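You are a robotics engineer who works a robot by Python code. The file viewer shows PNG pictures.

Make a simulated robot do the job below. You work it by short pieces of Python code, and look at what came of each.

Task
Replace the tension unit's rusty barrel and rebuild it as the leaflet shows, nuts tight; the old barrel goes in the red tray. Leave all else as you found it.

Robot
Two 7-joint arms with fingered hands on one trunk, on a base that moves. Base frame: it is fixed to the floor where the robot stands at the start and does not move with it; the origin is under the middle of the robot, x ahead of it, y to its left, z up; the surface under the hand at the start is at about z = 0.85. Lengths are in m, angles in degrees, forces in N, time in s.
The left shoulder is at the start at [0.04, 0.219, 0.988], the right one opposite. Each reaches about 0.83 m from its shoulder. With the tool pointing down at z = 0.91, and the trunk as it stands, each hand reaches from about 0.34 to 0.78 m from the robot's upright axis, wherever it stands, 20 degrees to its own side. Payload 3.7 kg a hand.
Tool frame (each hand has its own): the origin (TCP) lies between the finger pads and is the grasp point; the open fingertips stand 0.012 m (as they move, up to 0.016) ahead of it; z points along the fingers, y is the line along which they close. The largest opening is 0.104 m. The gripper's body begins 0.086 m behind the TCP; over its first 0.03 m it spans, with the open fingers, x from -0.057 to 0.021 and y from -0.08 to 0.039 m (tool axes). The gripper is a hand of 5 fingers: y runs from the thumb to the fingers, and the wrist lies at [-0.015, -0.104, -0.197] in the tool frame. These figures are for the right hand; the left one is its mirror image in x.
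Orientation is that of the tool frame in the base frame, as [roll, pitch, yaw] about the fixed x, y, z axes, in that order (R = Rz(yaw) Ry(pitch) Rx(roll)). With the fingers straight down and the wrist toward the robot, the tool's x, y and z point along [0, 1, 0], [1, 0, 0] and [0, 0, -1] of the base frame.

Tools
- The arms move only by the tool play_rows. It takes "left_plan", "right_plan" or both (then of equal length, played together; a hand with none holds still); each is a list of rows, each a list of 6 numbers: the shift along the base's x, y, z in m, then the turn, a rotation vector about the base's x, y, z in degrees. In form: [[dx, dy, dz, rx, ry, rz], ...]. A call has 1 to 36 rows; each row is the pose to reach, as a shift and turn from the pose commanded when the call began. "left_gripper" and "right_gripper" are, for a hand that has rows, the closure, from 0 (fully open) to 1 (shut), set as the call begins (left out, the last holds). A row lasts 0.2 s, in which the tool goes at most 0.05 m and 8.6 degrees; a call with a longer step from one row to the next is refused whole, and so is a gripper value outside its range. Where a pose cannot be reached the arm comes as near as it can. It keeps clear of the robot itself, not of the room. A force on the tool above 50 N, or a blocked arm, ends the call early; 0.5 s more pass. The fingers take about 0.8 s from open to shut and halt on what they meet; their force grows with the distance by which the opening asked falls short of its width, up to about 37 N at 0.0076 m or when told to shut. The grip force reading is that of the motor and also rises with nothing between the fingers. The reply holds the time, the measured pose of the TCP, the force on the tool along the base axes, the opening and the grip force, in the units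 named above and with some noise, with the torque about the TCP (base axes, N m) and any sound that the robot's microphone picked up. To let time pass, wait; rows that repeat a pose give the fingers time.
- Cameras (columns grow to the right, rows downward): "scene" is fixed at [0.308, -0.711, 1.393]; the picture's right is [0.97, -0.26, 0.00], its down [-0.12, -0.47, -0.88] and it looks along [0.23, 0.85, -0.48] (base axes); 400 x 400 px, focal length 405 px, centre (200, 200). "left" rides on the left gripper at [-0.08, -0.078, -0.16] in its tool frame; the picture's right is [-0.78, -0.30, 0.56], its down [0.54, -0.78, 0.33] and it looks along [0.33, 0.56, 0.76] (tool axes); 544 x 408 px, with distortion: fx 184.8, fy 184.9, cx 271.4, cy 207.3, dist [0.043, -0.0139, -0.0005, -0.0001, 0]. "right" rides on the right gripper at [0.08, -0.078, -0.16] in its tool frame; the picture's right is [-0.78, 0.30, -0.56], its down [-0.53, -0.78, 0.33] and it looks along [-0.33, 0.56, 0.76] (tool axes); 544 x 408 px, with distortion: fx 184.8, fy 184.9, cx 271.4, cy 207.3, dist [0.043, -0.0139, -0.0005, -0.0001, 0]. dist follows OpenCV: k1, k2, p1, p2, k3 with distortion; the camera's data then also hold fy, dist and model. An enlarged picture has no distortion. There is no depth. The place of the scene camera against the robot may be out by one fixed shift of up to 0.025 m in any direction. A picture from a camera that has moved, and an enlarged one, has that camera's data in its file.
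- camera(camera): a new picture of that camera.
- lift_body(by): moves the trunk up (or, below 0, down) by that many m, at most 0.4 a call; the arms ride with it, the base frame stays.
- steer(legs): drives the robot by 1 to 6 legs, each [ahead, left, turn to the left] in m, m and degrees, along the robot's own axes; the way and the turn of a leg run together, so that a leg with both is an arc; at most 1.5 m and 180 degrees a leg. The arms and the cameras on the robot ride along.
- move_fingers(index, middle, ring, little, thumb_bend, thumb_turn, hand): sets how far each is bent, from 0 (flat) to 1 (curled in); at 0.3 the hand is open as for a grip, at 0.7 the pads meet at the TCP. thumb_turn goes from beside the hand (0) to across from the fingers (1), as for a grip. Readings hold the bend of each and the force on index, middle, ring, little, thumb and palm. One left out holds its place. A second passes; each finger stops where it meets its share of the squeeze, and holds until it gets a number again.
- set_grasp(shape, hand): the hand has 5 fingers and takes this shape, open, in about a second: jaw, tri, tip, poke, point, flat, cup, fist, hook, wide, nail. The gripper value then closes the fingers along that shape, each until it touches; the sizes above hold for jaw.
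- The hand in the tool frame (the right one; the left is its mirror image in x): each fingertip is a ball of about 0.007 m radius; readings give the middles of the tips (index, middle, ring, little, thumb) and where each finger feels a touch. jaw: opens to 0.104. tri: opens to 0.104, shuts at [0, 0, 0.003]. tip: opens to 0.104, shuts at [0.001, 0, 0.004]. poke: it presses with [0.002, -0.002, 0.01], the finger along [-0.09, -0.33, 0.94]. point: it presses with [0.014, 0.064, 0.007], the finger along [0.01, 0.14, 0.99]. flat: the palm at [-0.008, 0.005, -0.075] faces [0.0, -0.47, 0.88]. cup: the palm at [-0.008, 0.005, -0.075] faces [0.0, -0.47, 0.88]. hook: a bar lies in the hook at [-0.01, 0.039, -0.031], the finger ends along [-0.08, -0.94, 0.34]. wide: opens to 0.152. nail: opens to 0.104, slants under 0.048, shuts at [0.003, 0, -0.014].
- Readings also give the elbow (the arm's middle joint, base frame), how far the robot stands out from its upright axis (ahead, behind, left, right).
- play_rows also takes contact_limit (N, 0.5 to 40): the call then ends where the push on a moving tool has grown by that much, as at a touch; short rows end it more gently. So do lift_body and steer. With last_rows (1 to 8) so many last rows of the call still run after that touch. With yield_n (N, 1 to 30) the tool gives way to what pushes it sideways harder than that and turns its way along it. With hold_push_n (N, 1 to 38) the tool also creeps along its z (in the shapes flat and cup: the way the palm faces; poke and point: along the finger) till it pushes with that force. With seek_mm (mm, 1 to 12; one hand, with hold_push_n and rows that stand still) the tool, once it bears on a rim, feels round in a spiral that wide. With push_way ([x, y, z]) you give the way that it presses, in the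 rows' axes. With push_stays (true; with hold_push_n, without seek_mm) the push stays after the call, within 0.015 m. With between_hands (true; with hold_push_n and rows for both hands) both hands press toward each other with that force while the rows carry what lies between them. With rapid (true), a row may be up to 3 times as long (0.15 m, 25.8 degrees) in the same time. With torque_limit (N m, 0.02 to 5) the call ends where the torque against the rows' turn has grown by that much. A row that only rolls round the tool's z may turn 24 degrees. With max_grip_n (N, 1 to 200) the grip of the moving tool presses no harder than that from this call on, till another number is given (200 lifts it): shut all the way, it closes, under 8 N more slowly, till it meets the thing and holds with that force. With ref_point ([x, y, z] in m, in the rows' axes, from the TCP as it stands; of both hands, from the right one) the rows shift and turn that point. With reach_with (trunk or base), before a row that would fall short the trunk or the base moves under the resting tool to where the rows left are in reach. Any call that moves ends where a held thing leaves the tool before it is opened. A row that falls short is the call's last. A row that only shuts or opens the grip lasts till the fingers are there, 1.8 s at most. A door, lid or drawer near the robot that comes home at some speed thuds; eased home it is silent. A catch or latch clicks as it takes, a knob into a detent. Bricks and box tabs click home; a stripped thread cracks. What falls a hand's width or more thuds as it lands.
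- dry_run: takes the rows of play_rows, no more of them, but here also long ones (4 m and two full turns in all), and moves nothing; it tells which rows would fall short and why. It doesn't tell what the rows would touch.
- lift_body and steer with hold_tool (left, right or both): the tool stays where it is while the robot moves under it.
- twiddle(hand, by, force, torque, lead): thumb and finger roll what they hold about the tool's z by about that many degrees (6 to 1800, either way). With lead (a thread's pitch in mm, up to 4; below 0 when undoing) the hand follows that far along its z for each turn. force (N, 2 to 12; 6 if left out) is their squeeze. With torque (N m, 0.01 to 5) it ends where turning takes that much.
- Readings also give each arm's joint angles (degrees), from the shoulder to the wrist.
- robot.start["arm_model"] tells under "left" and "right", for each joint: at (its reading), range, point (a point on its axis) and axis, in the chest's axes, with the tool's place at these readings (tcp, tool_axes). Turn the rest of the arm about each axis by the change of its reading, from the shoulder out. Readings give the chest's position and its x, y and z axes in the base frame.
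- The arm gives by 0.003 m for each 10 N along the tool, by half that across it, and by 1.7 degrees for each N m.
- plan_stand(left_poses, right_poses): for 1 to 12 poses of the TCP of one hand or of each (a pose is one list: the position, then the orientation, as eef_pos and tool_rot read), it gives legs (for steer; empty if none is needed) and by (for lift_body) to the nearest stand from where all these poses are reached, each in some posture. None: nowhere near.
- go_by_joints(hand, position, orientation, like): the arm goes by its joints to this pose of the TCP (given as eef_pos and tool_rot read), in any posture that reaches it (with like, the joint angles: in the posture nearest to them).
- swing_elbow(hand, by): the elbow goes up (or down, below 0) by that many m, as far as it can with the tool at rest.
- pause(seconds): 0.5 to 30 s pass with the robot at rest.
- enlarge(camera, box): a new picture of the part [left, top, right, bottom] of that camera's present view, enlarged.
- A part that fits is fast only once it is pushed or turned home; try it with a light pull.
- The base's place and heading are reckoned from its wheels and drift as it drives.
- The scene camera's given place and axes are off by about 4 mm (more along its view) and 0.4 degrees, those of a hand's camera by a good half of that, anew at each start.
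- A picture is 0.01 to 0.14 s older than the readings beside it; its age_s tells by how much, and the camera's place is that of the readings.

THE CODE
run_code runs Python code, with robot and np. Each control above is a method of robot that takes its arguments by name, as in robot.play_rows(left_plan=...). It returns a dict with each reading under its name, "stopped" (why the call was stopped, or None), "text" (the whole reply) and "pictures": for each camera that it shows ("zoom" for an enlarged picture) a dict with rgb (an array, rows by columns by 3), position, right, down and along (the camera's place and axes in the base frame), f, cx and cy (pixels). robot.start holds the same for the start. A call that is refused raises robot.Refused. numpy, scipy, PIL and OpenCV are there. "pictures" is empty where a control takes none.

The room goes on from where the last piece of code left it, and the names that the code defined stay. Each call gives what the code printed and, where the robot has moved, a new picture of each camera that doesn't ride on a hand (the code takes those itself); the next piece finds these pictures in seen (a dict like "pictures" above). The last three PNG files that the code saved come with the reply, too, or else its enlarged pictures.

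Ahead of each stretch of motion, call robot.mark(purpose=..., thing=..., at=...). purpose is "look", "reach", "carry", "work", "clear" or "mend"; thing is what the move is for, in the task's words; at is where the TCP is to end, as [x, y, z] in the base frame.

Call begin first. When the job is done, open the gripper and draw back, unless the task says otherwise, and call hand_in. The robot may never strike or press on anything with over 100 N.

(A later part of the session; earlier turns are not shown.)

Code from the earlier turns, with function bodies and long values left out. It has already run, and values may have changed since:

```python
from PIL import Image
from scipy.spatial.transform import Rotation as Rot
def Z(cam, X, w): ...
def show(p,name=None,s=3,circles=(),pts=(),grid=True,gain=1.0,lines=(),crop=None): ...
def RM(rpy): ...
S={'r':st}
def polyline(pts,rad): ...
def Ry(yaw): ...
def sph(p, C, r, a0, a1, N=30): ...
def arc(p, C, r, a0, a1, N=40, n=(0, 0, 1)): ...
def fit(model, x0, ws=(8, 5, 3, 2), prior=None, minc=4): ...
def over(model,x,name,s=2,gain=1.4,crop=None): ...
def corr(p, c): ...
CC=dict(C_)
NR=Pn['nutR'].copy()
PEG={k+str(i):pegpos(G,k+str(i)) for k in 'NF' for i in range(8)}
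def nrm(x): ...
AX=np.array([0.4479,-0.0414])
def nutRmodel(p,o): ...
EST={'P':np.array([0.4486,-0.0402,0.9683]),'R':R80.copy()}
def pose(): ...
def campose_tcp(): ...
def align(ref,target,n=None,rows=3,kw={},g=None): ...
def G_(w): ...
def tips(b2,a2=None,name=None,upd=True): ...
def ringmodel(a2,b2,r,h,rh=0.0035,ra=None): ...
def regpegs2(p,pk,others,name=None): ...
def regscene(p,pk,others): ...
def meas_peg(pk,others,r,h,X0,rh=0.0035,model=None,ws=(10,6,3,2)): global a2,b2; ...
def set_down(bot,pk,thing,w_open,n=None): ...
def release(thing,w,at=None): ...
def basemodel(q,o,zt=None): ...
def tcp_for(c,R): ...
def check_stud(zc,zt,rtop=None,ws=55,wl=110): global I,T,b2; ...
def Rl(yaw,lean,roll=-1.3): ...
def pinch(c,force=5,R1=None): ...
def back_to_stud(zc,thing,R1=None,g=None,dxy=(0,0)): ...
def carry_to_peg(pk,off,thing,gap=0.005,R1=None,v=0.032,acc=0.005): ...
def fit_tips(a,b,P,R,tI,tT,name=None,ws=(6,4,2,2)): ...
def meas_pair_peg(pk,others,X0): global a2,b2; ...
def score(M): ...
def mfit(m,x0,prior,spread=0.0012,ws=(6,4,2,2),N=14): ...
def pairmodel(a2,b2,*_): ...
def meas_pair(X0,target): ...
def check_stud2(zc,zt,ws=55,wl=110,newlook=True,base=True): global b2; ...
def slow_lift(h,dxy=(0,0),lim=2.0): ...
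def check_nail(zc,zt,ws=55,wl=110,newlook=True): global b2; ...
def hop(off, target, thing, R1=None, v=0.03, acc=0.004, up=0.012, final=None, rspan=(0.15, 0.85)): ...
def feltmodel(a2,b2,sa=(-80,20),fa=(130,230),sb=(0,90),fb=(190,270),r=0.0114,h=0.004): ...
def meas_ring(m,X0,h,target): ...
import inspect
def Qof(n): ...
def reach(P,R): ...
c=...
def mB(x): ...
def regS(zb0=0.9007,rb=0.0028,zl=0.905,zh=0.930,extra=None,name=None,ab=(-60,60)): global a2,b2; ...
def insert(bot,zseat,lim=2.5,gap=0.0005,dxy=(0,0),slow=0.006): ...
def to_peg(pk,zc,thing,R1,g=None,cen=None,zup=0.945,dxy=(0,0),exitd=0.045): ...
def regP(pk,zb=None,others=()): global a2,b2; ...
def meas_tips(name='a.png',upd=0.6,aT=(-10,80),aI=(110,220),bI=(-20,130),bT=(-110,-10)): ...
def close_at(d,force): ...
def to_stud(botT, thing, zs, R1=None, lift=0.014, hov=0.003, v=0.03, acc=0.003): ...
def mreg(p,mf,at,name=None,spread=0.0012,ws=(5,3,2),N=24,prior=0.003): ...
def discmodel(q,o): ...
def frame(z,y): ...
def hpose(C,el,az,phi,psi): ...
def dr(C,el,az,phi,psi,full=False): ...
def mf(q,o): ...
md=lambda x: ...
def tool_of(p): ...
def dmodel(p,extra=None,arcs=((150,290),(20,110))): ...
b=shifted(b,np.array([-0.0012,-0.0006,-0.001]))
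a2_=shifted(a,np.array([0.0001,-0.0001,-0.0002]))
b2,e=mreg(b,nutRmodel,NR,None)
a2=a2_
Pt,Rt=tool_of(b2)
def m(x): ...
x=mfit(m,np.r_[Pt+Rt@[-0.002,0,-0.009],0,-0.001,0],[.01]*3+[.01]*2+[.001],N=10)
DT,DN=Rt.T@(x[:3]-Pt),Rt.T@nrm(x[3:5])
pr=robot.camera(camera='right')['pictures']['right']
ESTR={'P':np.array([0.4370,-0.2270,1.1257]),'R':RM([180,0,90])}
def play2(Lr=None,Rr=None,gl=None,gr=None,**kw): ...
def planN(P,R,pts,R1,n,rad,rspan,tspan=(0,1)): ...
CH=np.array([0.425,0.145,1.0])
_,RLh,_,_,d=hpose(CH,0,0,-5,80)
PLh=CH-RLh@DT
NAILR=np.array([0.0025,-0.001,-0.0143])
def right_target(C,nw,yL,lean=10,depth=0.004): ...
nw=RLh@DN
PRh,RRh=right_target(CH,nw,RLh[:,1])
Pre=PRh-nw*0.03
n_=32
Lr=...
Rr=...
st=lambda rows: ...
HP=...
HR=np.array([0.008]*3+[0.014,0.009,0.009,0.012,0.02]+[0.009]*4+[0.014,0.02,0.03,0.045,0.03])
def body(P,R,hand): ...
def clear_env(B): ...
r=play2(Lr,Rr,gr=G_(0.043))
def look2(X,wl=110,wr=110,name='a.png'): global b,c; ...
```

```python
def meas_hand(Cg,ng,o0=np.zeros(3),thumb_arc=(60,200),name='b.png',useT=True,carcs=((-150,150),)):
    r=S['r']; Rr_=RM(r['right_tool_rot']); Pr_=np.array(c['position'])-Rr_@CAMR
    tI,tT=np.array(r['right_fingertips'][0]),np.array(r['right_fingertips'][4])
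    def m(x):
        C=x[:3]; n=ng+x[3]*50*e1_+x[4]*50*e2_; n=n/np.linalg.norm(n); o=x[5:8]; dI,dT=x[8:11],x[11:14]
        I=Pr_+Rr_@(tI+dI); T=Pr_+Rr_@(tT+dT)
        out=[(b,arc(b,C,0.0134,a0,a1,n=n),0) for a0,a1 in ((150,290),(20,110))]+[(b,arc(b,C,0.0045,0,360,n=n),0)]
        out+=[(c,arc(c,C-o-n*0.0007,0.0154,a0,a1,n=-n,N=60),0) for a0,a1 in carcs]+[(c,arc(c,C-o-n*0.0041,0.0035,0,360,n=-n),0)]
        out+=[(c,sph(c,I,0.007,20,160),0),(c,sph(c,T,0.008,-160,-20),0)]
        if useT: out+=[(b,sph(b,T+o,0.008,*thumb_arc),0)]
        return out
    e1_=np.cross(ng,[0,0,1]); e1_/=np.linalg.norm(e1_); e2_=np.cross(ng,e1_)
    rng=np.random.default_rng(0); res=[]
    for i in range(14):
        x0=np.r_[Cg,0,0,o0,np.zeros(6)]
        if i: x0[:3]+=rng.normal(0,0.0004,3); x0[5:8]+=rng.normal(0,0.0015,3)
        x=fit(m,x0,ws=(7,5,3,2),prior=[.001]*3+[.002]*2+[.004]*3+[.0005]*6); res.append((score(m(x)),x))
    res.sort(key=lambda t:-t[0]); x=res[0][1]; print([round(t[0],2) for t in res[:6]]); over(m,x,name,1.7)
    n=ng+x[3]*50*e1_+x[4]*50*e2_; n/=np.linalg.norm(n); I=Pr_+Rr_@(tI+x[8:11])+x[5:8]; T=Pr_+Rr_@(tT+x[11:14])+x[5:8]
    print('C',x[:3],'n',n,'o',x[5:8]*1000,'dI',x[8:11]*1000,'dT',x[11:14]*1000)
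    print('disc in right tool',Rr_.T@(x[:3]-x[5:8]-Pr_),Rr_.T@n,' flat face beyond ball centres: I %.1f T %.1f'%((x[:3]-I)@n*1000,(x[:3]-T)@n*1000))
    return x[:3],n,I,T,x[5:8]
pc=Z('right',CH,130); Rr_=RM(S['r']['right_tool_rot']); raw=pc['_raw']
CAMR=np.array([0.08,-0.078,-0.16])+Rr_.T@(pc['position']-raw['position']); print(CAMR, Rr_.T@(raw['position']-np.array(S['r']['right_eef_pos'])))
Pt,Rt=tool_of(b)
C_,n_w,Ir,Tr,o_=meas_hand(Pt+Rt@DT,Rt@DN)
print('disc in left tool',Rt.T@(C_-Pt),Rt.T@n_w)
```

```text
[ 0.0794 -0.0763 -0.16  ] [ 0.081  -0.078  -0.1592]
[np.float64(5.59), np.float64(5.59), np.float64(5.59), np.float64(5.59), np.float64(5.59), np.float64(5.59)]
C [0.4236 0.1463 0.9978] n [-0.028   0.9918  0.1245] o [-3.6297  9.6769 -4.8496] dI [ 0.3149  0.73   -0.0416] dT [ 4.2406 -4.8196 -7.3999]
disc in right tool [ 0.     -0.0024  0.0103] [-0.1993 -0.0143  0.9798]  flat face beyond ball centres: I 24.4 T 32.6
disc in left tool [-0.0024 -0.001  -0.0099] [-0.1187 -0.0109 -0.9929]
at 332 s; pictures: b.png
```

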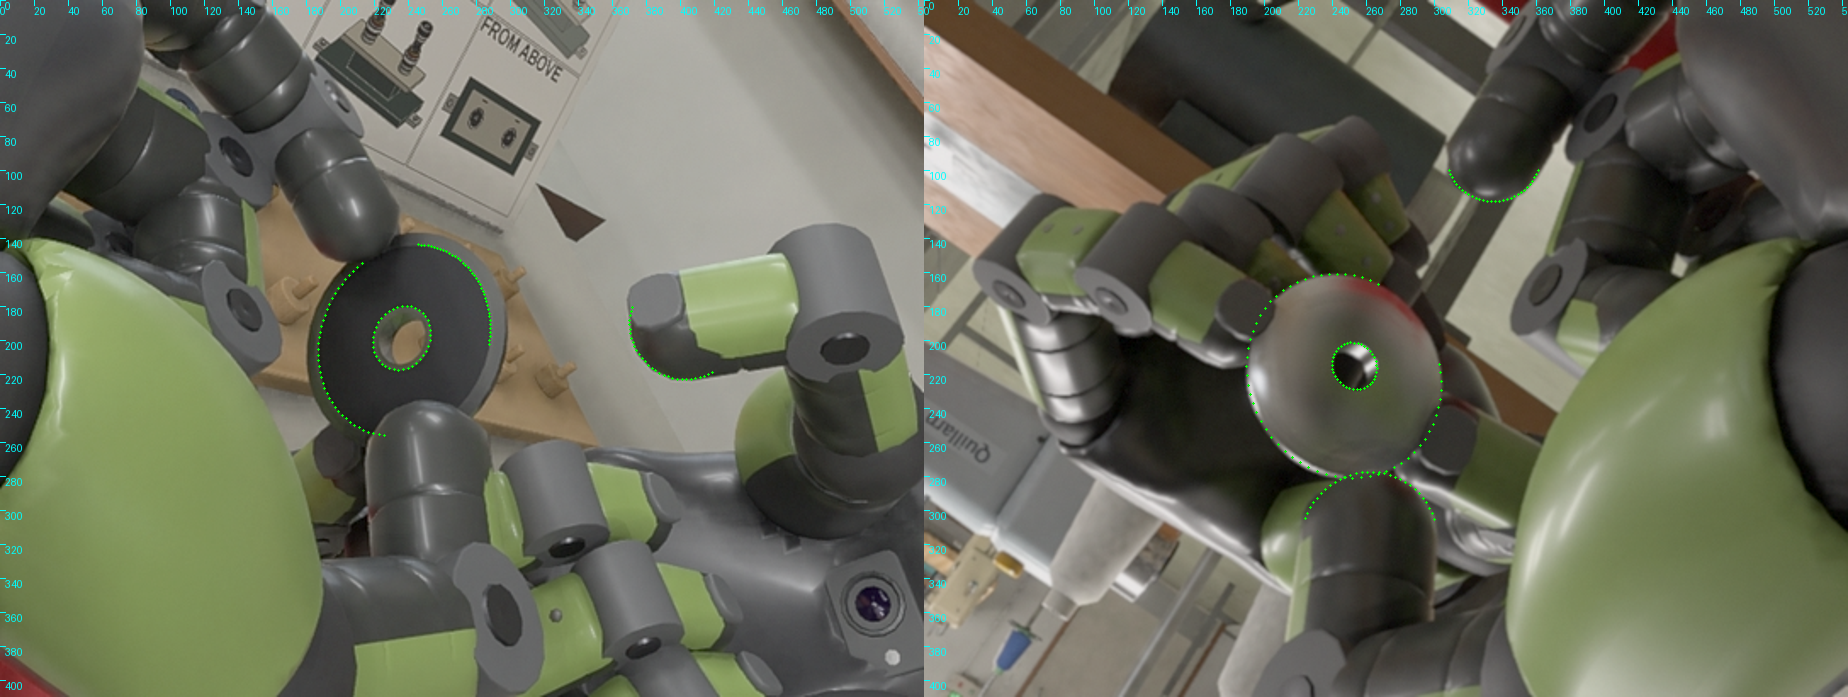

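```python
def meas_hand(Cg,ng,o0=np.zeros(3),thumb_arc=(60,200),name='b.png',useT=True,carcs=((-150,150),),barcs=((150,290),(20,110)),cI=(20,160),cT=(-160,-20),index_arc=None):
    r=S['r']; Rr_=RM(r['right_tool_rot']); Pr_=np.array(c['position'])-Rr_@CAMR
    tI,tT=np.array(r['right_fingertips'][0]),np.array(r['right_fingertips'][4])
    e1_=np.cross(ng,[0,0,1]); e1_/=np.linalg.norm(e1_); e2_=np.cross(ng,e1_)
    vb=Cg-b['position']; vb/=np.linalg.norm(vb); f1=np.cross(vb,[0,0,1]); f1/=np.linalg.norm(f1); f2=np.cross(vb,f1)
    def un(x):
        C=Cg+x[0]*f1+x[1]*f2; n=ng+x[3]*50*e1_+x[4]*50*e2_; n=n/np.linalg.norm(n); o=x[5:8]
        return C,n,o,Pr_+Rr_@(tI+[x[8],x[9],0]),Pr_+Rr_@(tT+[x[10],x[11],0])
    def m(x):
        C,n,o,I,T=un(x)
        out=[(b,arc(b,C,0.0134,a0,a1,n=n),0) for a0,a1 in barcs]+[(b,arc(b,C,0.0045,0,360,n=n),0)]
        out+=[(c,arc(c,C-o-n*0.0007,0.0155+x[2],a0,a1,n=-n,N=60),0) for a0,a1 in carcs]+[(c,arc(c,C-o-n*0.0041,0.0035,0,360,n=-n),0)]
        out+=[(c,sph(c,I,0.007,*cI),0),(c,sph(c,T,0.008,*cT),0)]
        if useT: out+=[(b,sph(b,T+o,0.008,*thumb_arc),0)]
        if index_arc: out+=[(b,sph(b,I+o,0.007,*index_arc),0)]
        return out
    rng=np.random.default_rng(0); res=[]
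    for i in range(12):
        x0=np.r_[0,0,0,0,0,o0,np.zeros(4)]
        if i: x0[:2]+=rng.normal(0,0.0004,2); x0[5:8]+=rng.normal(0,0.0015,3)
        x=fit(m,x0,ws=(7,5,3,2),prior=[.001]*3+[.002]*2+[.004]*3+[.001]*4); res.append((score(m(x)),x))
    res.sort(key=lambda t:-t[0]); x=res[0][1]; print([round(t[0],2) for t in res[:6]]); over(m,x,name,1.7)
    C,n,o,I,T=un(x); I=I+o; T=T+o
    print('C',C,'n',n,'dr',x[2]*1000,'o',o*1000,'dI,dT',x[8:12]*1000)
    print('disc in right tool',Rr_.T@(C-o-Pr_),Rr_.T@n,' flat face beyond ball centres: I %.1f T %.1f'%((C-I)@n*1000,(C-T)@n*1000))
    return C,n,I,T,o
C_,n_w,Ir,Tr,o_=meas_hand(Pt+Rt@DT,Rt@DN)
print('disc in left tool',Rt.T@(C_-Pt),Rt.T@n_w, 'readings: ',Rr_.T@(np.array(S['r']['left_eef_pos'])+Rt@DT-S['r']['right_eef_pos']),'est',ESTR['R'].T@(EST['P']+EST['R']@DT-ESTR['P']))
```

```text
[np.float64(5.61), np.float64(5.61), np.float64(5.6), np.float64(5.6), np.float64(5.6), np.float64(5.59)]
C [0.4238 0.1459 0.9976] n [-0.0278  0.991   0.131 ] dr 0.5910340207940308 o [-1.9635  1.7464 -2.6852] dI,dT [ 0.3093  0.7357  0.6256 -2.1759]
disc in right tool [-0.0032  0.0005  0.017 ] [-0.1979 -0.0208  0.98  ]  flat face beyond ball centres: I 31.8 T 31.7
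disc in left tool [-0.0022 -0.0007 -0.0095] [-0.1252 -0.0101 -0.9921] readings:  [-0.0035  0.0012  0.0179] est [-0.0034 -0.001   0.0192]
at 332 s; pictures: b.png
```

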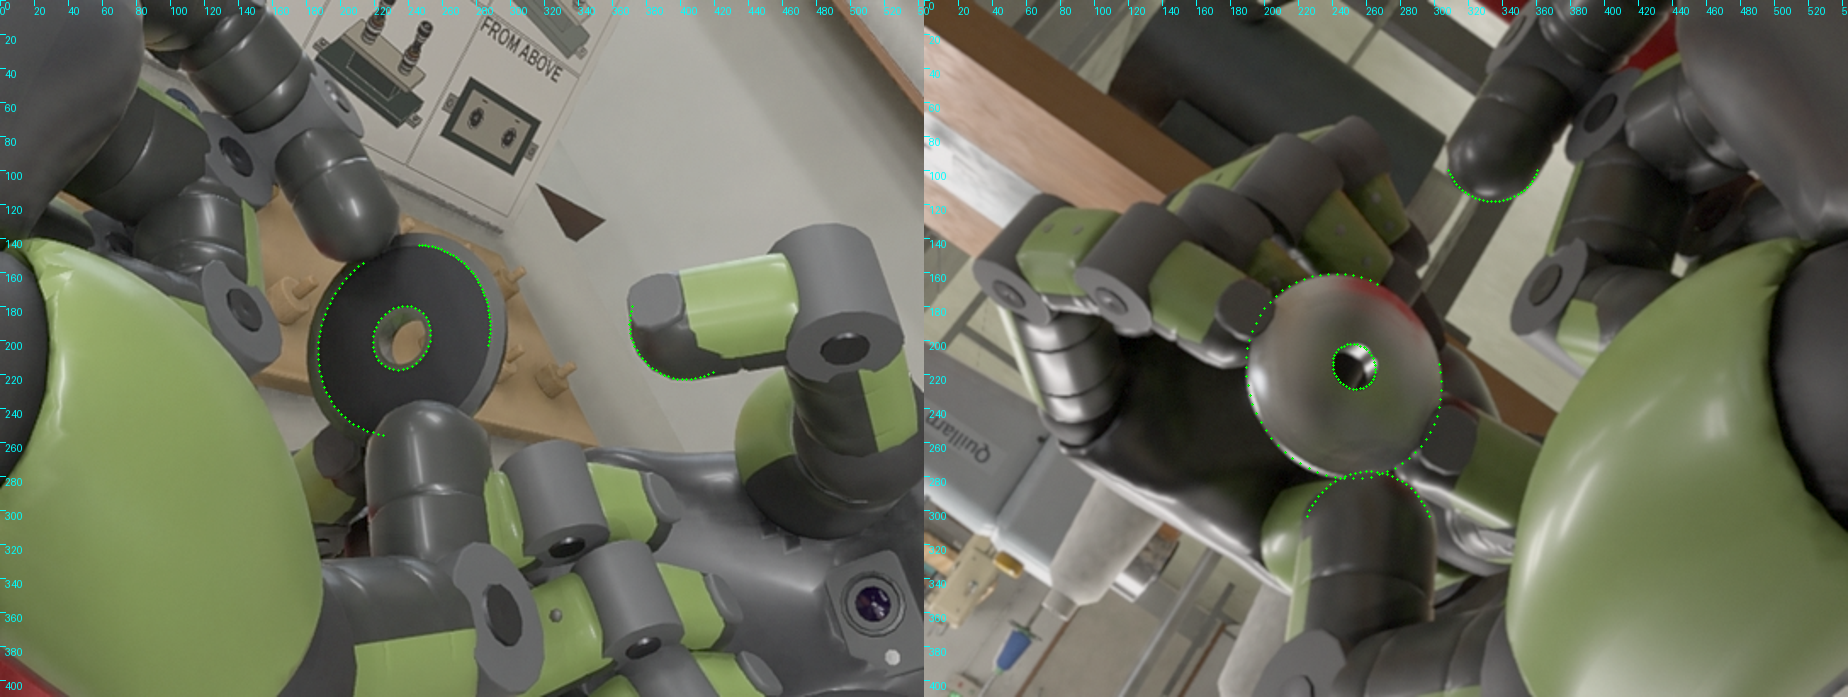

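```python
robot.mark(purpose='reach',thing='lower disc (right hand takes it over)',at=list(map(float,PRh)))
d=n_w*0.0275+Rr_[:,1]*0.0012
rows=[np.r_[d*k,0,0,0] for k in (0.12,0.28,0.45,0.62,0.78,0.9,0.97,1.0)]
r=play2(None,rows,contact_limit=2.5)
look2(CH,100,100)
Pt,Rt=tool_of(b)
C_,n_w,Ir,Tr,o_=meas_hand(Pt+Rt@DT,Rt@DN,o0=o_,thumb_arc=(90,220),carcs=((60,150),(-150,-60)))
print('disc in left tool',Rt.T@(C_-Pt),Rt.T@n_w, 'readings: ',Rr_.T@(np.array(S['r']['left_eef_pos'])+Rt@DT-S['r']['right_eef_pos']))
```

```text
t 334.2 stop None {}
  left [0.4256, 0.1353, 0.9968] [93.8, 85.3, 4.2] F [-1.0, 0.2, 0.0] open 0.0233 ff 5.9 6.4 tips [-0.0018, 0.0184, -0.0146] [-0.0018, -0.0205, -0.0155] [[0.0005, 0.0129, -0.0092], [-0.0014, -0.0165, -0.0088]]
  right [0.4237, 0.1535, 1.0003] [-81.7, -8.5, -11.3] F [0.1, 0.1, 0.2] open 0.0434 ff 0.0 0.1 tips [0.0006, 0.0281, -0.014] [0.0006, -0.0284, -0.0151] []
[np.float64(5.18), np.float64(5.18), np.float64(5.18), np.float64(5.18), np.float64(5.14), np.float64(5.13)]
C [0.4238 0.146  0.9974] n [-0.029   0.9916  0.1258] dr 0.764593270847412 o [-1.795  -1.5706 -1.6322] dI,dT [-0.0794  0.3897  0.3933  0.0881]
disc in right tool [ 0.0014  0.0008 -0.0074] [-0.2017 -0.0161  0.9793]  flat face beyond ball centres: I 6.8 T 7.0
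disc in left tool [-0.0021 -0.0008 -0.0095] [-0.1218 -0.012  -0.9925] readings:  [ 0.0024  0.0002 -0.0086]
at 334 s; pictures: scene, a.png, b.png
```

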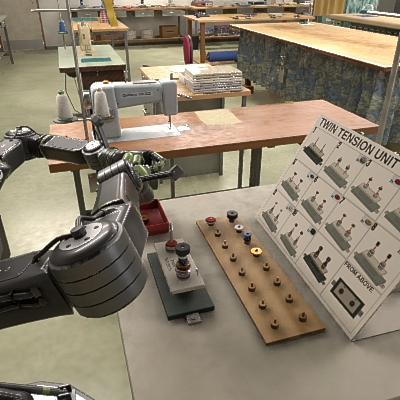

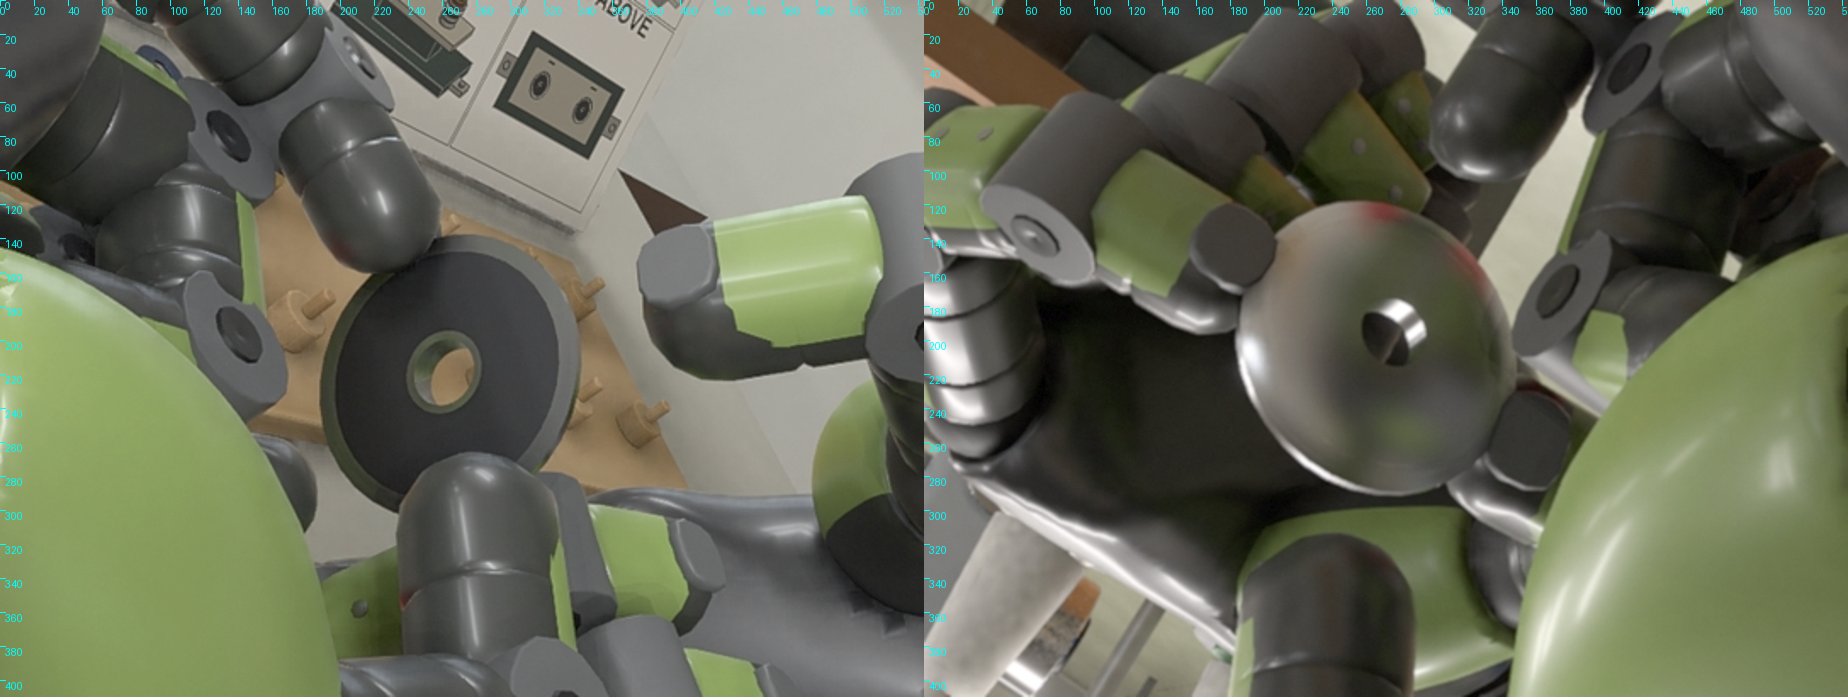

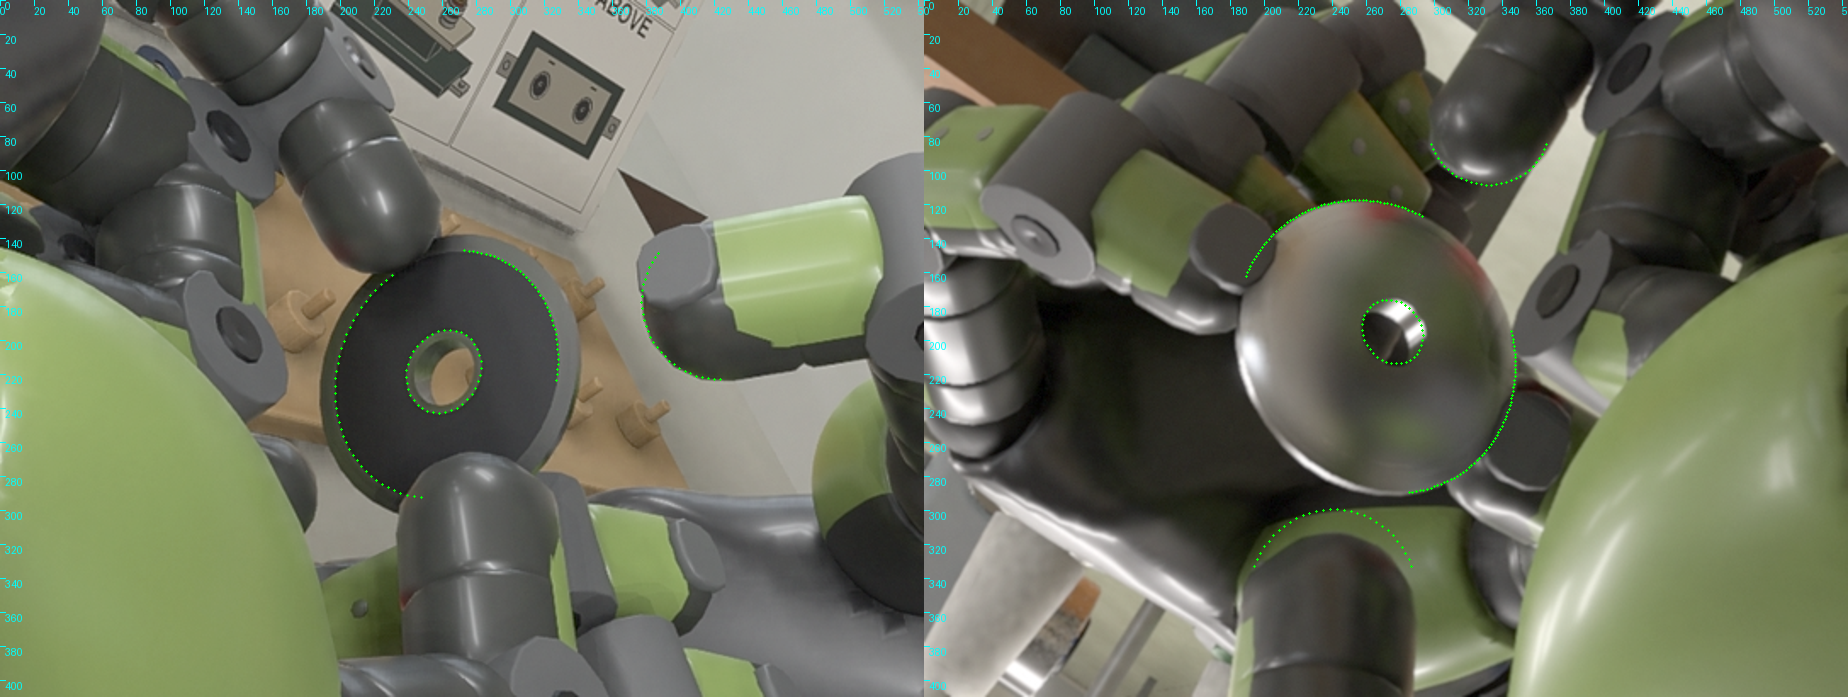

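```python
S['r']['right_fingertips'][4]=[0.0012,-0.0306,-0.0151]; S['r']['right_fingertips'][0]=[0.0009,0.0288,-0.014]
C_,n_w,Ir,Tr,o_=meas_hand(Pt+Rt@DT,Rt@DN,o0=np.array([-0.002,0.001,-0.002]),thumb_arc=(80,180),carcs=((-150,150),),index_arc=None)
print((Ir+Tr)/2-C_, Rr_.T@(C_-(Ir+Tr)/2))
z1=Z('left',C_+n_w*0.0+np.array([0,0,0.015]),55); show(z1,'c.png',2,gain=1.3,pts=[Tr,Ir])
```

```text
[np.float64(5.65), np.float64(5.65), np.float64(5.65), np.float64(5.65), np.float64(5.64), np.float64(5.64)]
C [0.4238 0.146  0.9974] n [-0.0279  0.9913  0.1289] dr 0.6345768372819854 o [-2.3065  1.0631 -2.7471] dI,dT [-0.38   -0.3342 -0.6397  0.166 ]
disc in right tool [ 0.0025 -0.0005 -0.0097] [-0.2001 -0.019   0.9796]  flat face beyond ball centres: I 4.4 T 4.3
[-0.0029 -0.0044 -0.0005] [0.002  0.0005 0.0049]
at 334 s; pictures: b.png, c.png
```

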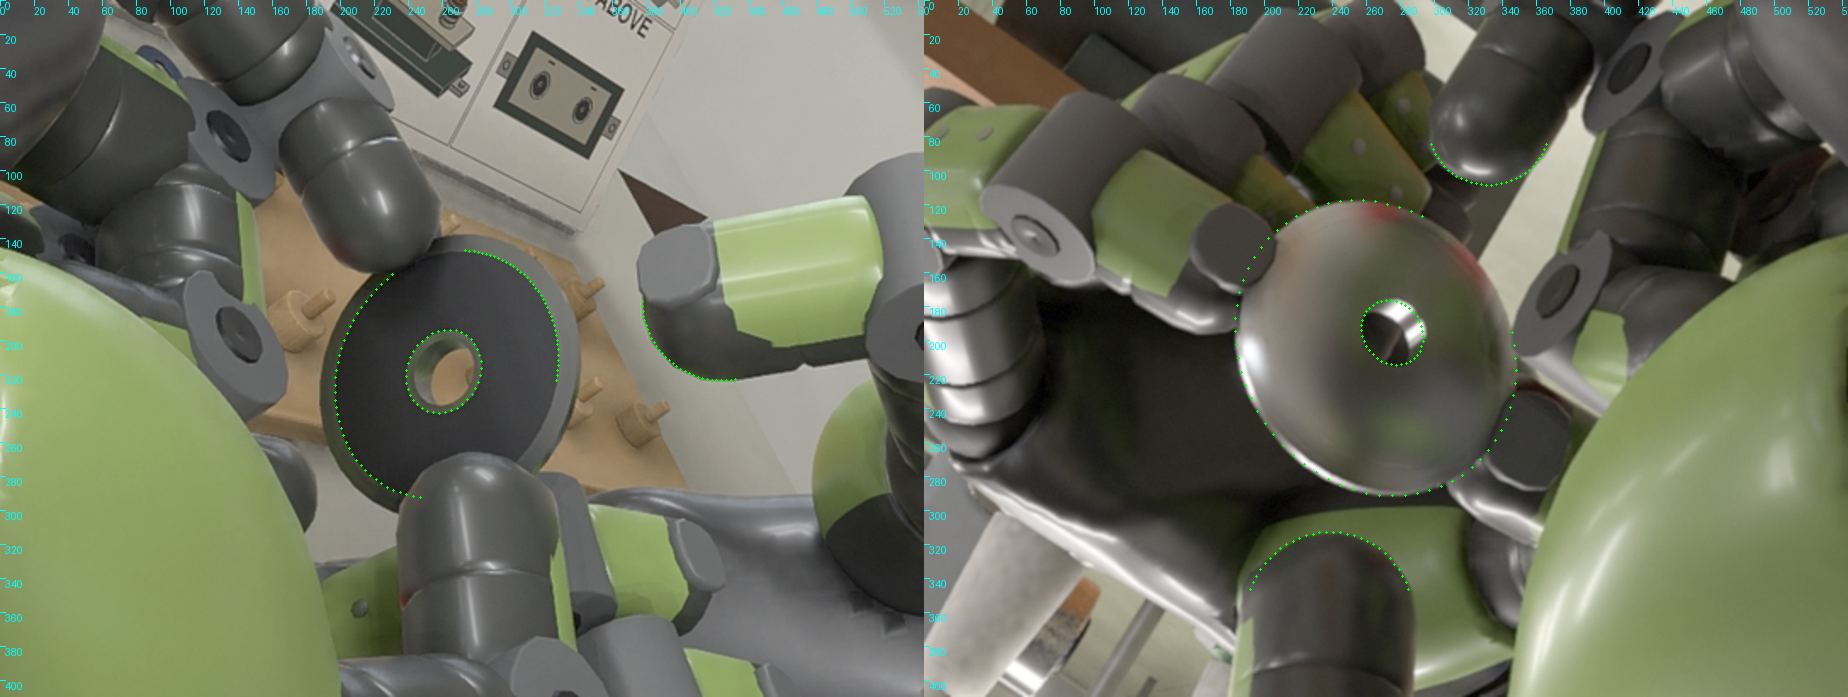

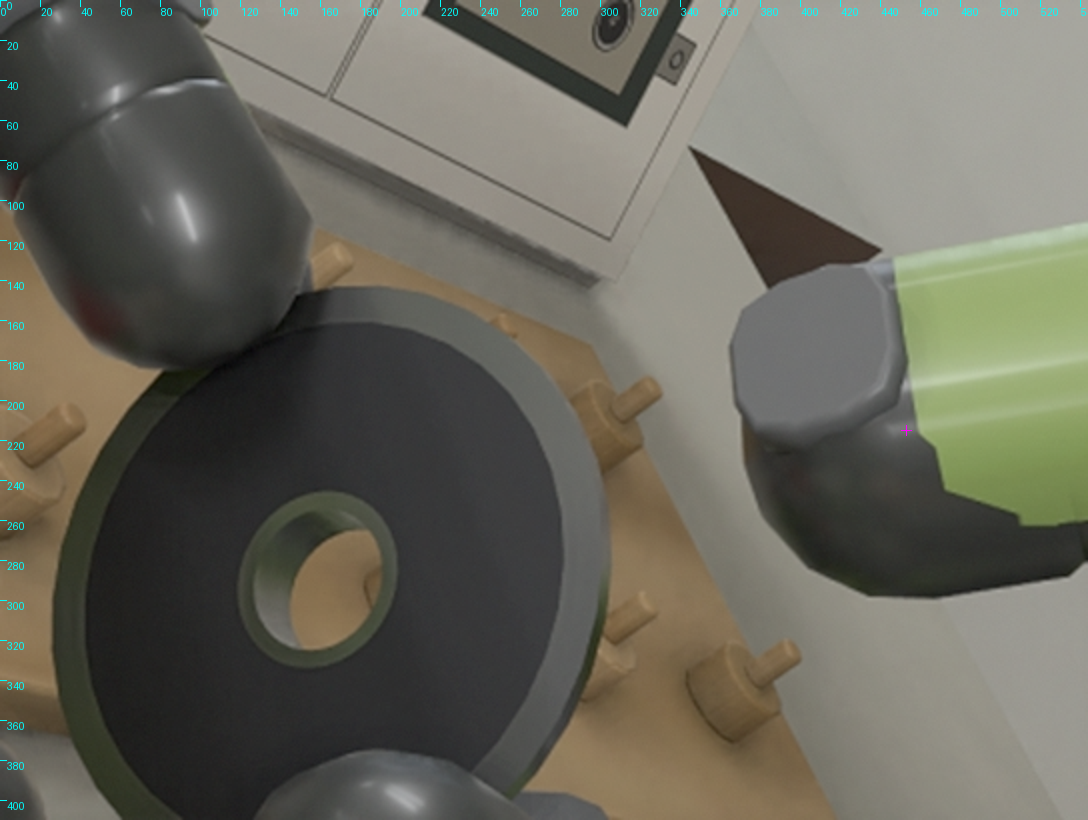

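```python
d=n_w*0.0004
r=play2(None,[np.r_[d,0,0,0]]*6,gr=1.0,max_grip_n=4.5)
if r['right_finger forces'][0]<2 or r['right_finger forces'][4]<2: r=play2(None,[[0]*6]*2)
look2(CH,80,80)
```

```text
t 337.0 stop None {}
  left [0.4259, 0.1346, 0.9994] [93.8, 85.3, 4.2] F [0.0, 0.9, 2.9] open 0.0233 ff 7.0 6.8 tips [-0.003, 0.0188, -0.0143] [-0.0032, -0.0205, -0.0153] [[-0.0019, 0.0134, -0.0089], [-0.0028, -0.0156, -0.0091]]
  right [0.4254, 0.1541, 1.0004] [-81.6, -8.7, -11.2] F [0.2, -1.0, -0.7] open 0.0247 ff 7.3 3.5 tips [0.0021, 0.0191, -0.0139] [0.002, -0.02, -0.0144] [[0.0017, 0.0134, -0.0092], [0.0053, -0.0158, -0.0087]]
at 337 s; pictures: scene, a.png
```

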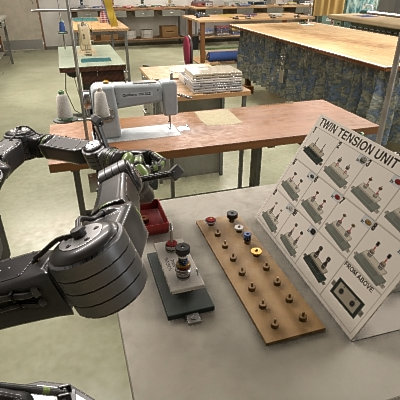

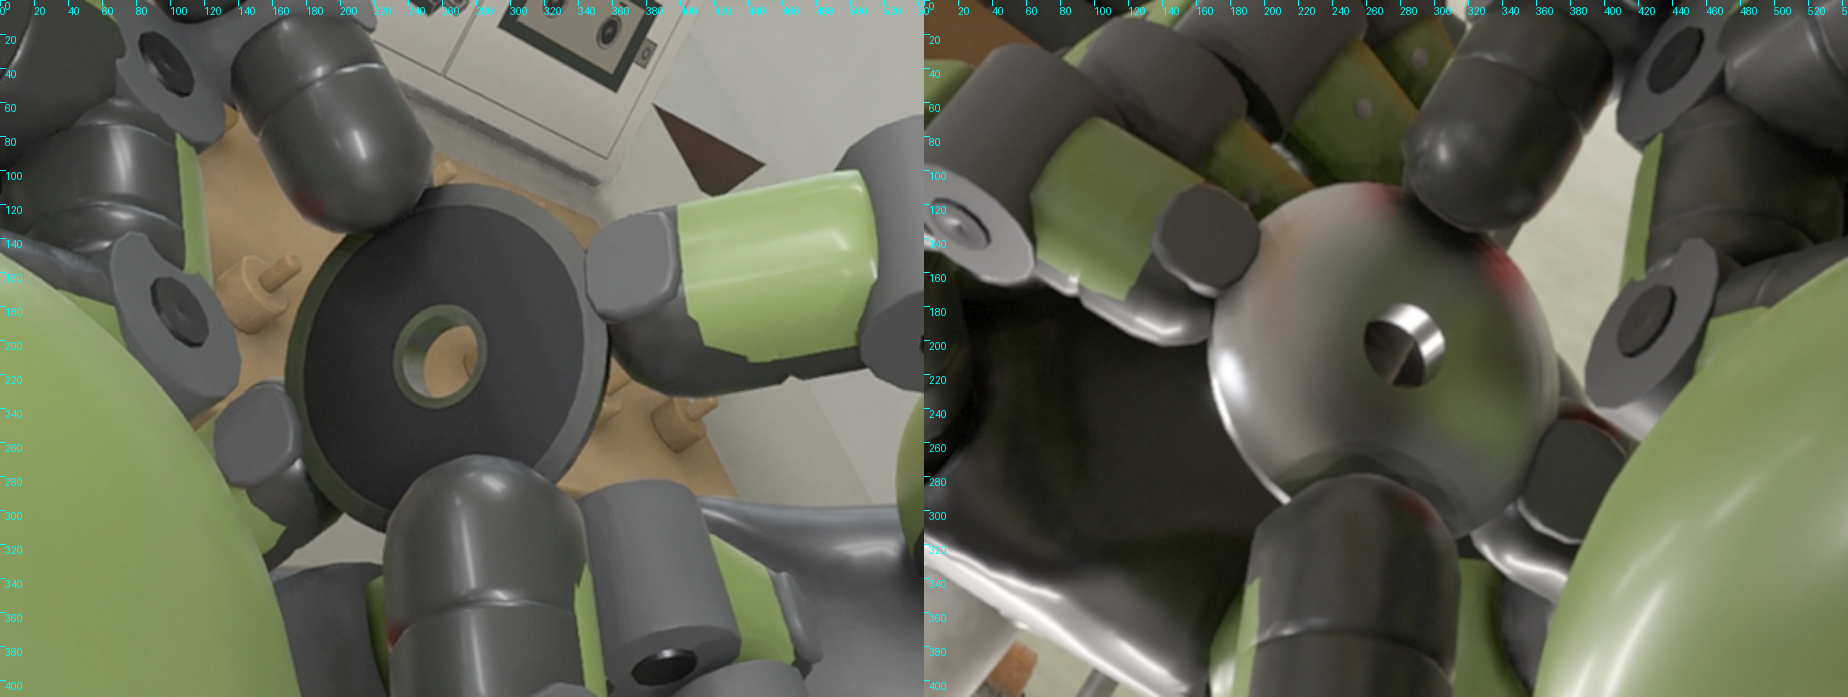

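```python
robot.mark(purpose='clear',thing='lower disc (left hand lets go)',at=list(map(float,EST['P']+n_w*0.03)))
r=play2([[0]*6],None,gl=G_(0.043))
look2(CH,80,80)
```

```text
t 338.3 stop None {}
  left [0.4265, 0.136, 0.9979] [93.8, 85.3, 4.2] F [1.2, -0.3, 0.3] open 0.0434 ff 0.0 0.0 tips [-0.0021, 0.0291, -0.0146] [-0.0022, -0.0301, -0.0152] []
  right [0.4235, 0.1541, 1.0001] [-81.7, -8.5, -11.3] F [0.2, 0.7, -0.4] open 0.0242 ff 5.7 3.4 tips [0.0021, 0.0191, -0.0139] [0.0025, -0.021, -0.0146] [[0.0007, 0.0136, -0.0087], [0.005, -0.0152, -0.0084]]
at 338 s; pictures: scene, a.png
```

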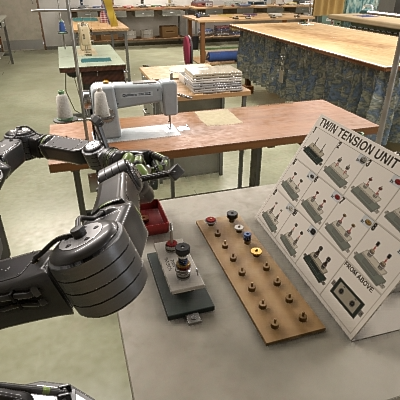

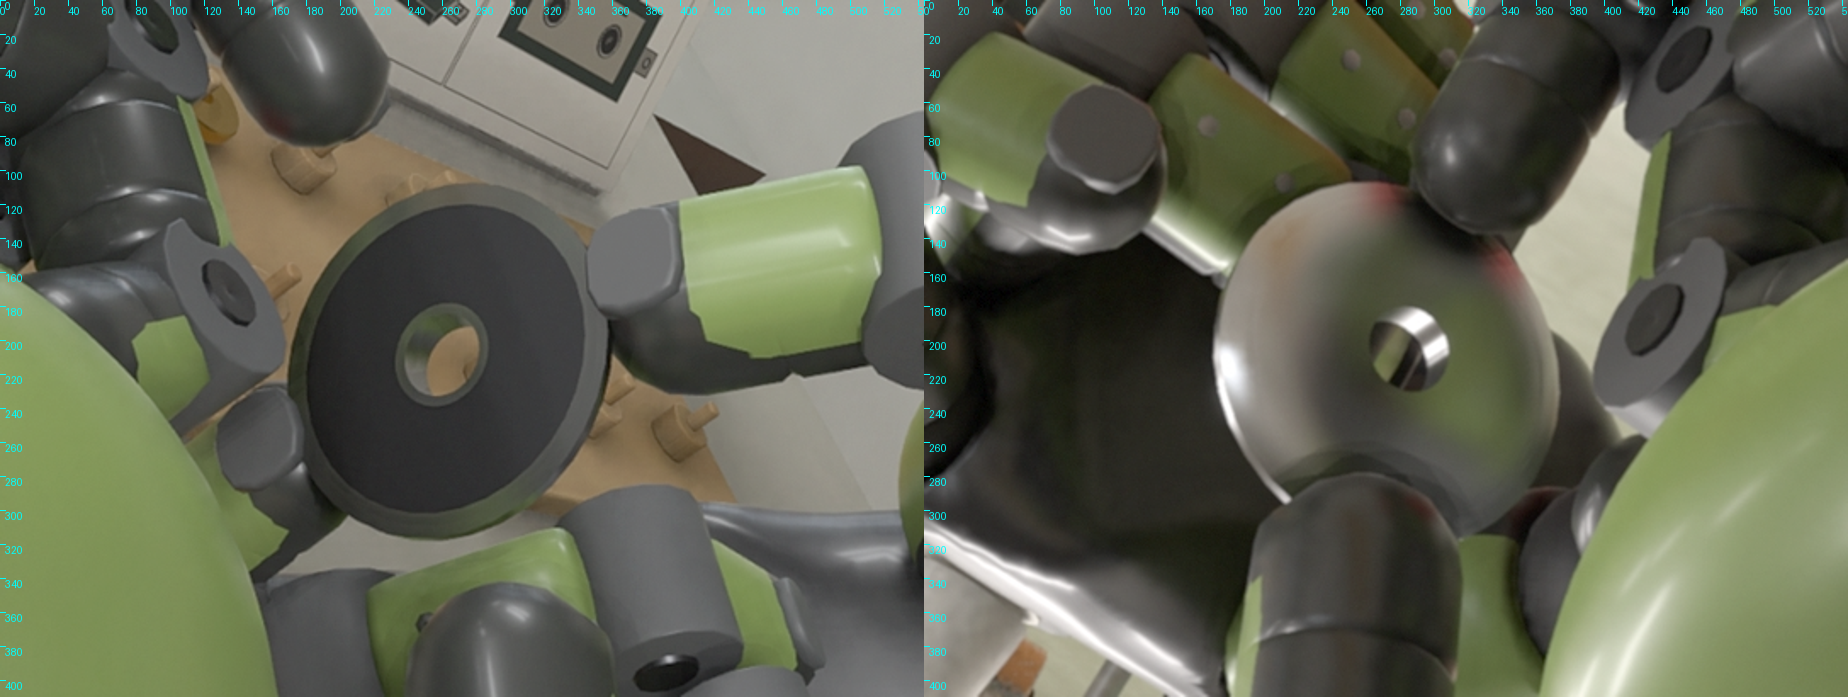

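```python
Pt,Rt=tool_of(b); r=S['r']; Rr_=RM(r['right_tool_rot']); Pr_=np.array(c['position'])-Rr_@CAMR
e1_=np.cross(n_w,[0,0,1]); e1_/=np.linalg.norm(e1_); e2_=np.cross(n_w,e1_)
def un(x): n=n_w+x[3]*50*e1_+x[4]*50*e2_; return x[:3],n/np.linalg.norm(n)
mb=lambda x:(lambda C,n:[(b,arc(b,C,0.0134,0,360,n=n,N=80),0),(b,arc(b,C,0.0045,0,360,n=n),0)])(*un(x))
xb=mfit(mb,np.r_[Pt+Rt@DT,0,0],[.0005]*3+[.01]*2,spread=0.0003); Cb,nb_=un(xb); print('left view',Cb,nb_,'in right axes',Rr_.T@nb_)
C0=Pr_+Rr_@np.array([0.003,-0.001,-0.0088]); vr=C0-c['position']; vr/=np.linalg.norm(vr); g1=np.cross(vr,[0,0,1]); g1/=np.linalg.norm(g1); g2=np.cross(vr,g1)
mc=lambda x:(lambda C:[(c,arc(c,C-nb_*0.0007,0.0155+x[2],a0,a1,n=-nb_,N=40),0) for a0,a1 in((40,160),(-130,-50))]+[(c,arc(c,C-nb_*0.0041,0.0034,0,360,n=-nb_),0)])(C0+x[0]*g1+x[1]*g2)
xc=fit(mc,np.array([0,0,0.0005]),ws=(10,6,3,2)); DR=Rr_.T@(C0+xc[0]*g1+xc[1]*g2-Pr_); NRr=Rr_.T@nb_; print('disc in right tool',DR,NRr,xc)
over(lambda _:mb(xb)+mc(xc),None,'b.png',1.7)
# target orientation: disc level, yaw 120
R0=Ry(120); ax=np.cross(NRr,[0,0,1]); Qd=Rot.from_rotvec(ax/np.linalg.norm(ax)*np.arcsin(np.linalg.norm(ax))).as_matrix(); RRs=R0@Qd; print(RRs@NRr)
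Er=np.r_[AX,0.967+0.004]-RRs@DR
ESTR['P']=0.5*ESTR['P']+0.25*np.array(r['right_eef_pos'])+0.25*Pr_; print(ESTR['P'],Er,np.linalg.norm(Rot.from_matrix(RRs@ESTR['R'].T).as_rotvec())*57.3)
n_=36
RLw=Rl(65,12,0); PLw=np.array([0.52,0.19,0.99])
Lr=planN(EST['P'],EST['R'],[EST['P']+n_w*0.06,PLw],RLw,n_,[(0.04,0.05)],(0.22,0.9),(0,0.9))
Rr=planN(ESTR['P'],ESTR['R'],[ESTR['P']-n_w*0.05,[0.445,-0.01,1.04],Er+[0,0,0.03],Er],RRs,n_,[(0.03,0.04),(0.05,0.025),(0.025,0.025)],(0.12,0.75),(0.0,1))
print(st(Lr),st(Rr))
print(robot.dry_run(left_plan=[list(map(float,q)) for q in Lr],right_plan=[list(map(float,q)) for q in Rr])['text'])
def clr(Lr,Rr,step=2):
    for i in list(range(0,len(Rr),step))+[len(Rr)-1]:
        BL=body(EST['P']+Lr[i][:3],Rot.from_rotvec(np.radians(Lr[i][3:])).as_matrix()@EST['R'],'left'); BR=body(ESTR['P']+Rr[i][:3],Rot.from_rotvec(np.radians(Rr[i][3:])).as_matrix()@ESTR['R'],'right')
        print(i,np.round(clear_env(BL),3),np.round(clear_env(BR),3),round((np.linalg.norm(BL[:,None]-BR[None],axis=2)-HR[:,None]-HR[None]).min(),3))
clr(Lr,Rr)
```

```text
scores [np.float64(5.96), np.float64(5.96), np.float64(5.96), np.float64(5.96), np.float64(5.96)]
left view [0.4247 0.1471 0.999 ] [0.0112 0.9917 0.1282] in right axes [-0.1624 -0.0116  0.9867]
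disc in right tool [ 0.0021 -0.0011 -0.0092] [-0.1624 -0.0116  0.9867] [-0.0009  0.0001  0.0004]
[ 0.  0. -1.]
[0.4242 0.1537 0.9999] [ 0.4493 -0.0413  0.9616] 135.8041303846468
(np.float64(0.006395283221472351), np.float64(4.918323959785087)) (np.float64(0.010386774494317273), np.float64(8.97348521124238))
every row is in reach
left fingertips at the last pose, as now bent (base frame): [[0.547, 0.179, 1.004], [0.525, 0.208, 1.035], [0.53, 0.226, 1.042], [0.533, 0.238, 1.045], [0.494, 0.204, 1.005]]
right fingertips at the last pose, as now bent (base frame): [[0.465, -0.031, 0.977], [0.454, -0.057, 1.017], [0.46, -0.074, 1.021], [0.467, -0.085, 1.025], [0.43, -0.051, 0.978]]
0 [0.183 0.26  0.929] [0.06  0.101 0.93 ] 0.012
2 [0.186 0.263 0.929] [0.057 0.098 0.93 ] 0.015
4 [0.192 0.268 0.93 ] [0.051 0.092 0.929] 0.024
6 [0.199 0.276 0.931] [0.042 0.092 0.929] 0.04
8 [0.209 0.286 0.933] [0.035 0.087 0.934] 0.061
10 [0.219 0.296 0.94 ] [0.041 0.081 0.945] 0.086
12 [0.229 0.305 0.952] [0.032 0.088 0.963] 0.113
14 [0.235 0.311 0.962] [0.034 0.079 0.978] 0.134
16 [0.238 0.313 0.969] [0.036 0.085 0.998] 0.147
18 [0.238 0.313 0.978] [0.057 0.094 1.019] 0.156
20 [0.237 0.31  0.986] [0.077 0.098 1.031] 0.167
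22 [0.236 0.308 0.994] [0.069 0.099 1.031] 0.175
24 [0.235 0.305 0.995] [0.054 0.09  1.019] 0.176
26 [0.234 0.303 0.995] [0.04  0.075 1.004] 0.177
28 [0.233 0.302 0.995] [0.028 0.064 0.991] 0.179
30 [0.233 0.301 0.995] [0.019 0.058 0.979] 0.173
32 [0.233 0.301 0.995] [0.013 0.053 0.971] 0.172
34 [0.233 0.301 0.995] [0.011 0.051 0.967] 0.173
35 [0.233 0.301 0.995] [0.011 0.051 0.966] 0.173
at 338 s; pictures: scene, b.png
```

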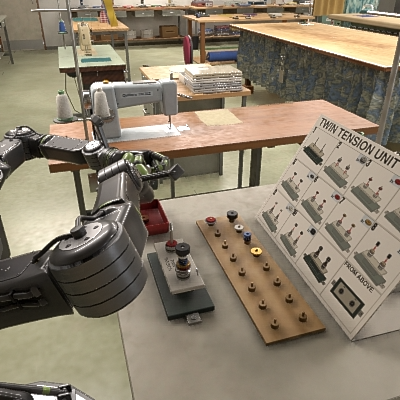

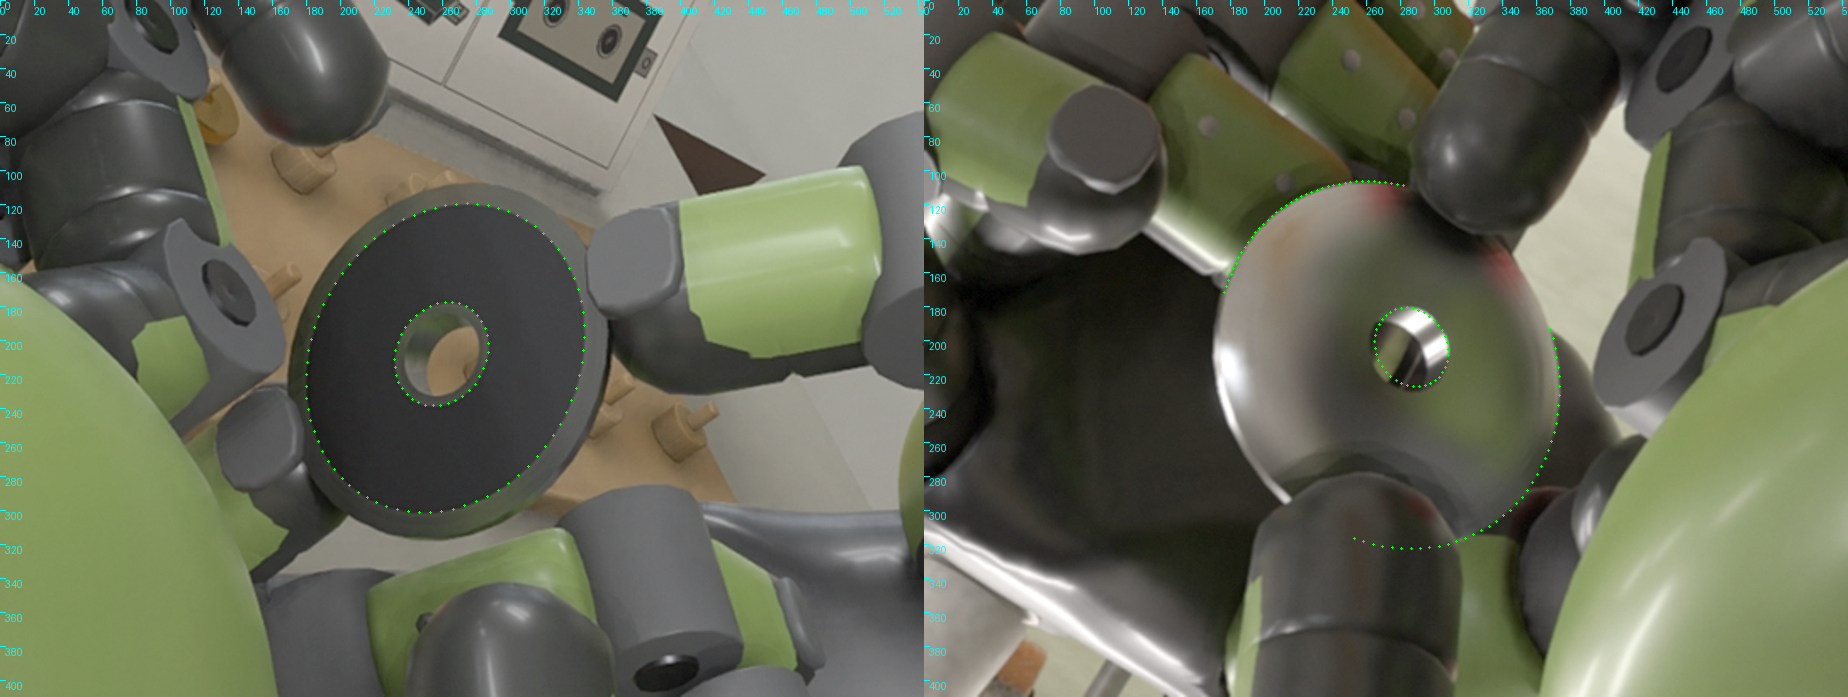

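```python
RLw=Rl(57,10,0); NL=np.array([-0.0025,-0.001,-0.0143])
PLw=np.r_[PEG['N0'][:2],0.8721+0.0045+0.018]-RLw@NL
Er=np.r_[AX,0.967+0.005]-RRs@DR
Lr=planN(EST['P'],EST['R'],[EST['P']+n_w*0.06,[0.56,0.15,0.99],PLw],RLw,n_,[(0.04,0.05),(0.06,0.07)],(0.17,0.72),(0,1))
Rr=planN(ESTR['P'],ESTR['R'],[ESTR['P']-n_w*0.05,[0.445,0.0,1.045],Er+[0,0,0.035],Er],RRs,n_,[(0.03,0.04),(0.05,0.025),(0.025,0.025)],(0.08,0.78),(0.0,1))
print(st(Lr),st(Rr)); t=robot.dry_run(left_plan=[list(map(float,q)) for q in Lr],right_plan=[list(map(float,q)) for q in Rr])['text']; print(t[:200]); clr(Lr,Rr,3)
```

```text
(np.float64(0.01201313118579084), np.float64(6.361120102725585)) (np.float64(0.010508477740645327), np.float64(8.078720651581628))
every row is in reach
left fingertips at the last pose, as now bent (base frame): [[0.599, 0.078, 0.894], [0.58, 0.109, 0.926], [0.588, 0.125, 0.934], [0.591, 0.137, 0.937], [0.549, 0.11, 0.895]]
righ
0 [0.183 0.26  0.929] [0.06  0.101 0.93 ] 0.012
3 [0.193 0.27  0.93 ] [0.054 0.097 0.93 ] 0.022
6 [0.211 0.288 0.934] [0.041 0.092 0.931] 0.05
9 [0.23  0.306 0.95 ] [0.04  0.086 0.943] 0.089
12 [0.227 0.302 0.968] [0.033 0.089 0.966] 0.112
15 [0.221 0.293 0.984] [0.036 0.084 0.993] 0.121
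18 [0.214 0.28  0.987] [0.061 0.096 1.024] 0.131
21 [0.203 0.265 0.967] [0.078 0.1   1.035] 0.131
24 [0.186 0.248 0.942] [0.055 0.09  1.02 ] 0.1
27 [0.16  0.224 0.917] [0.035 0.069 0.999] 0.092
30 [0.142 0.208 0.898] [0.02  0.058 0.98 ] 0.085
33 [0.131 0.198 0.887] [0.012 0.053 0.969] 0.08
35 [0.129 0.196 0.885] [0.011 0.051 0.967] 0.079
at 338 s; pictures: scene
```

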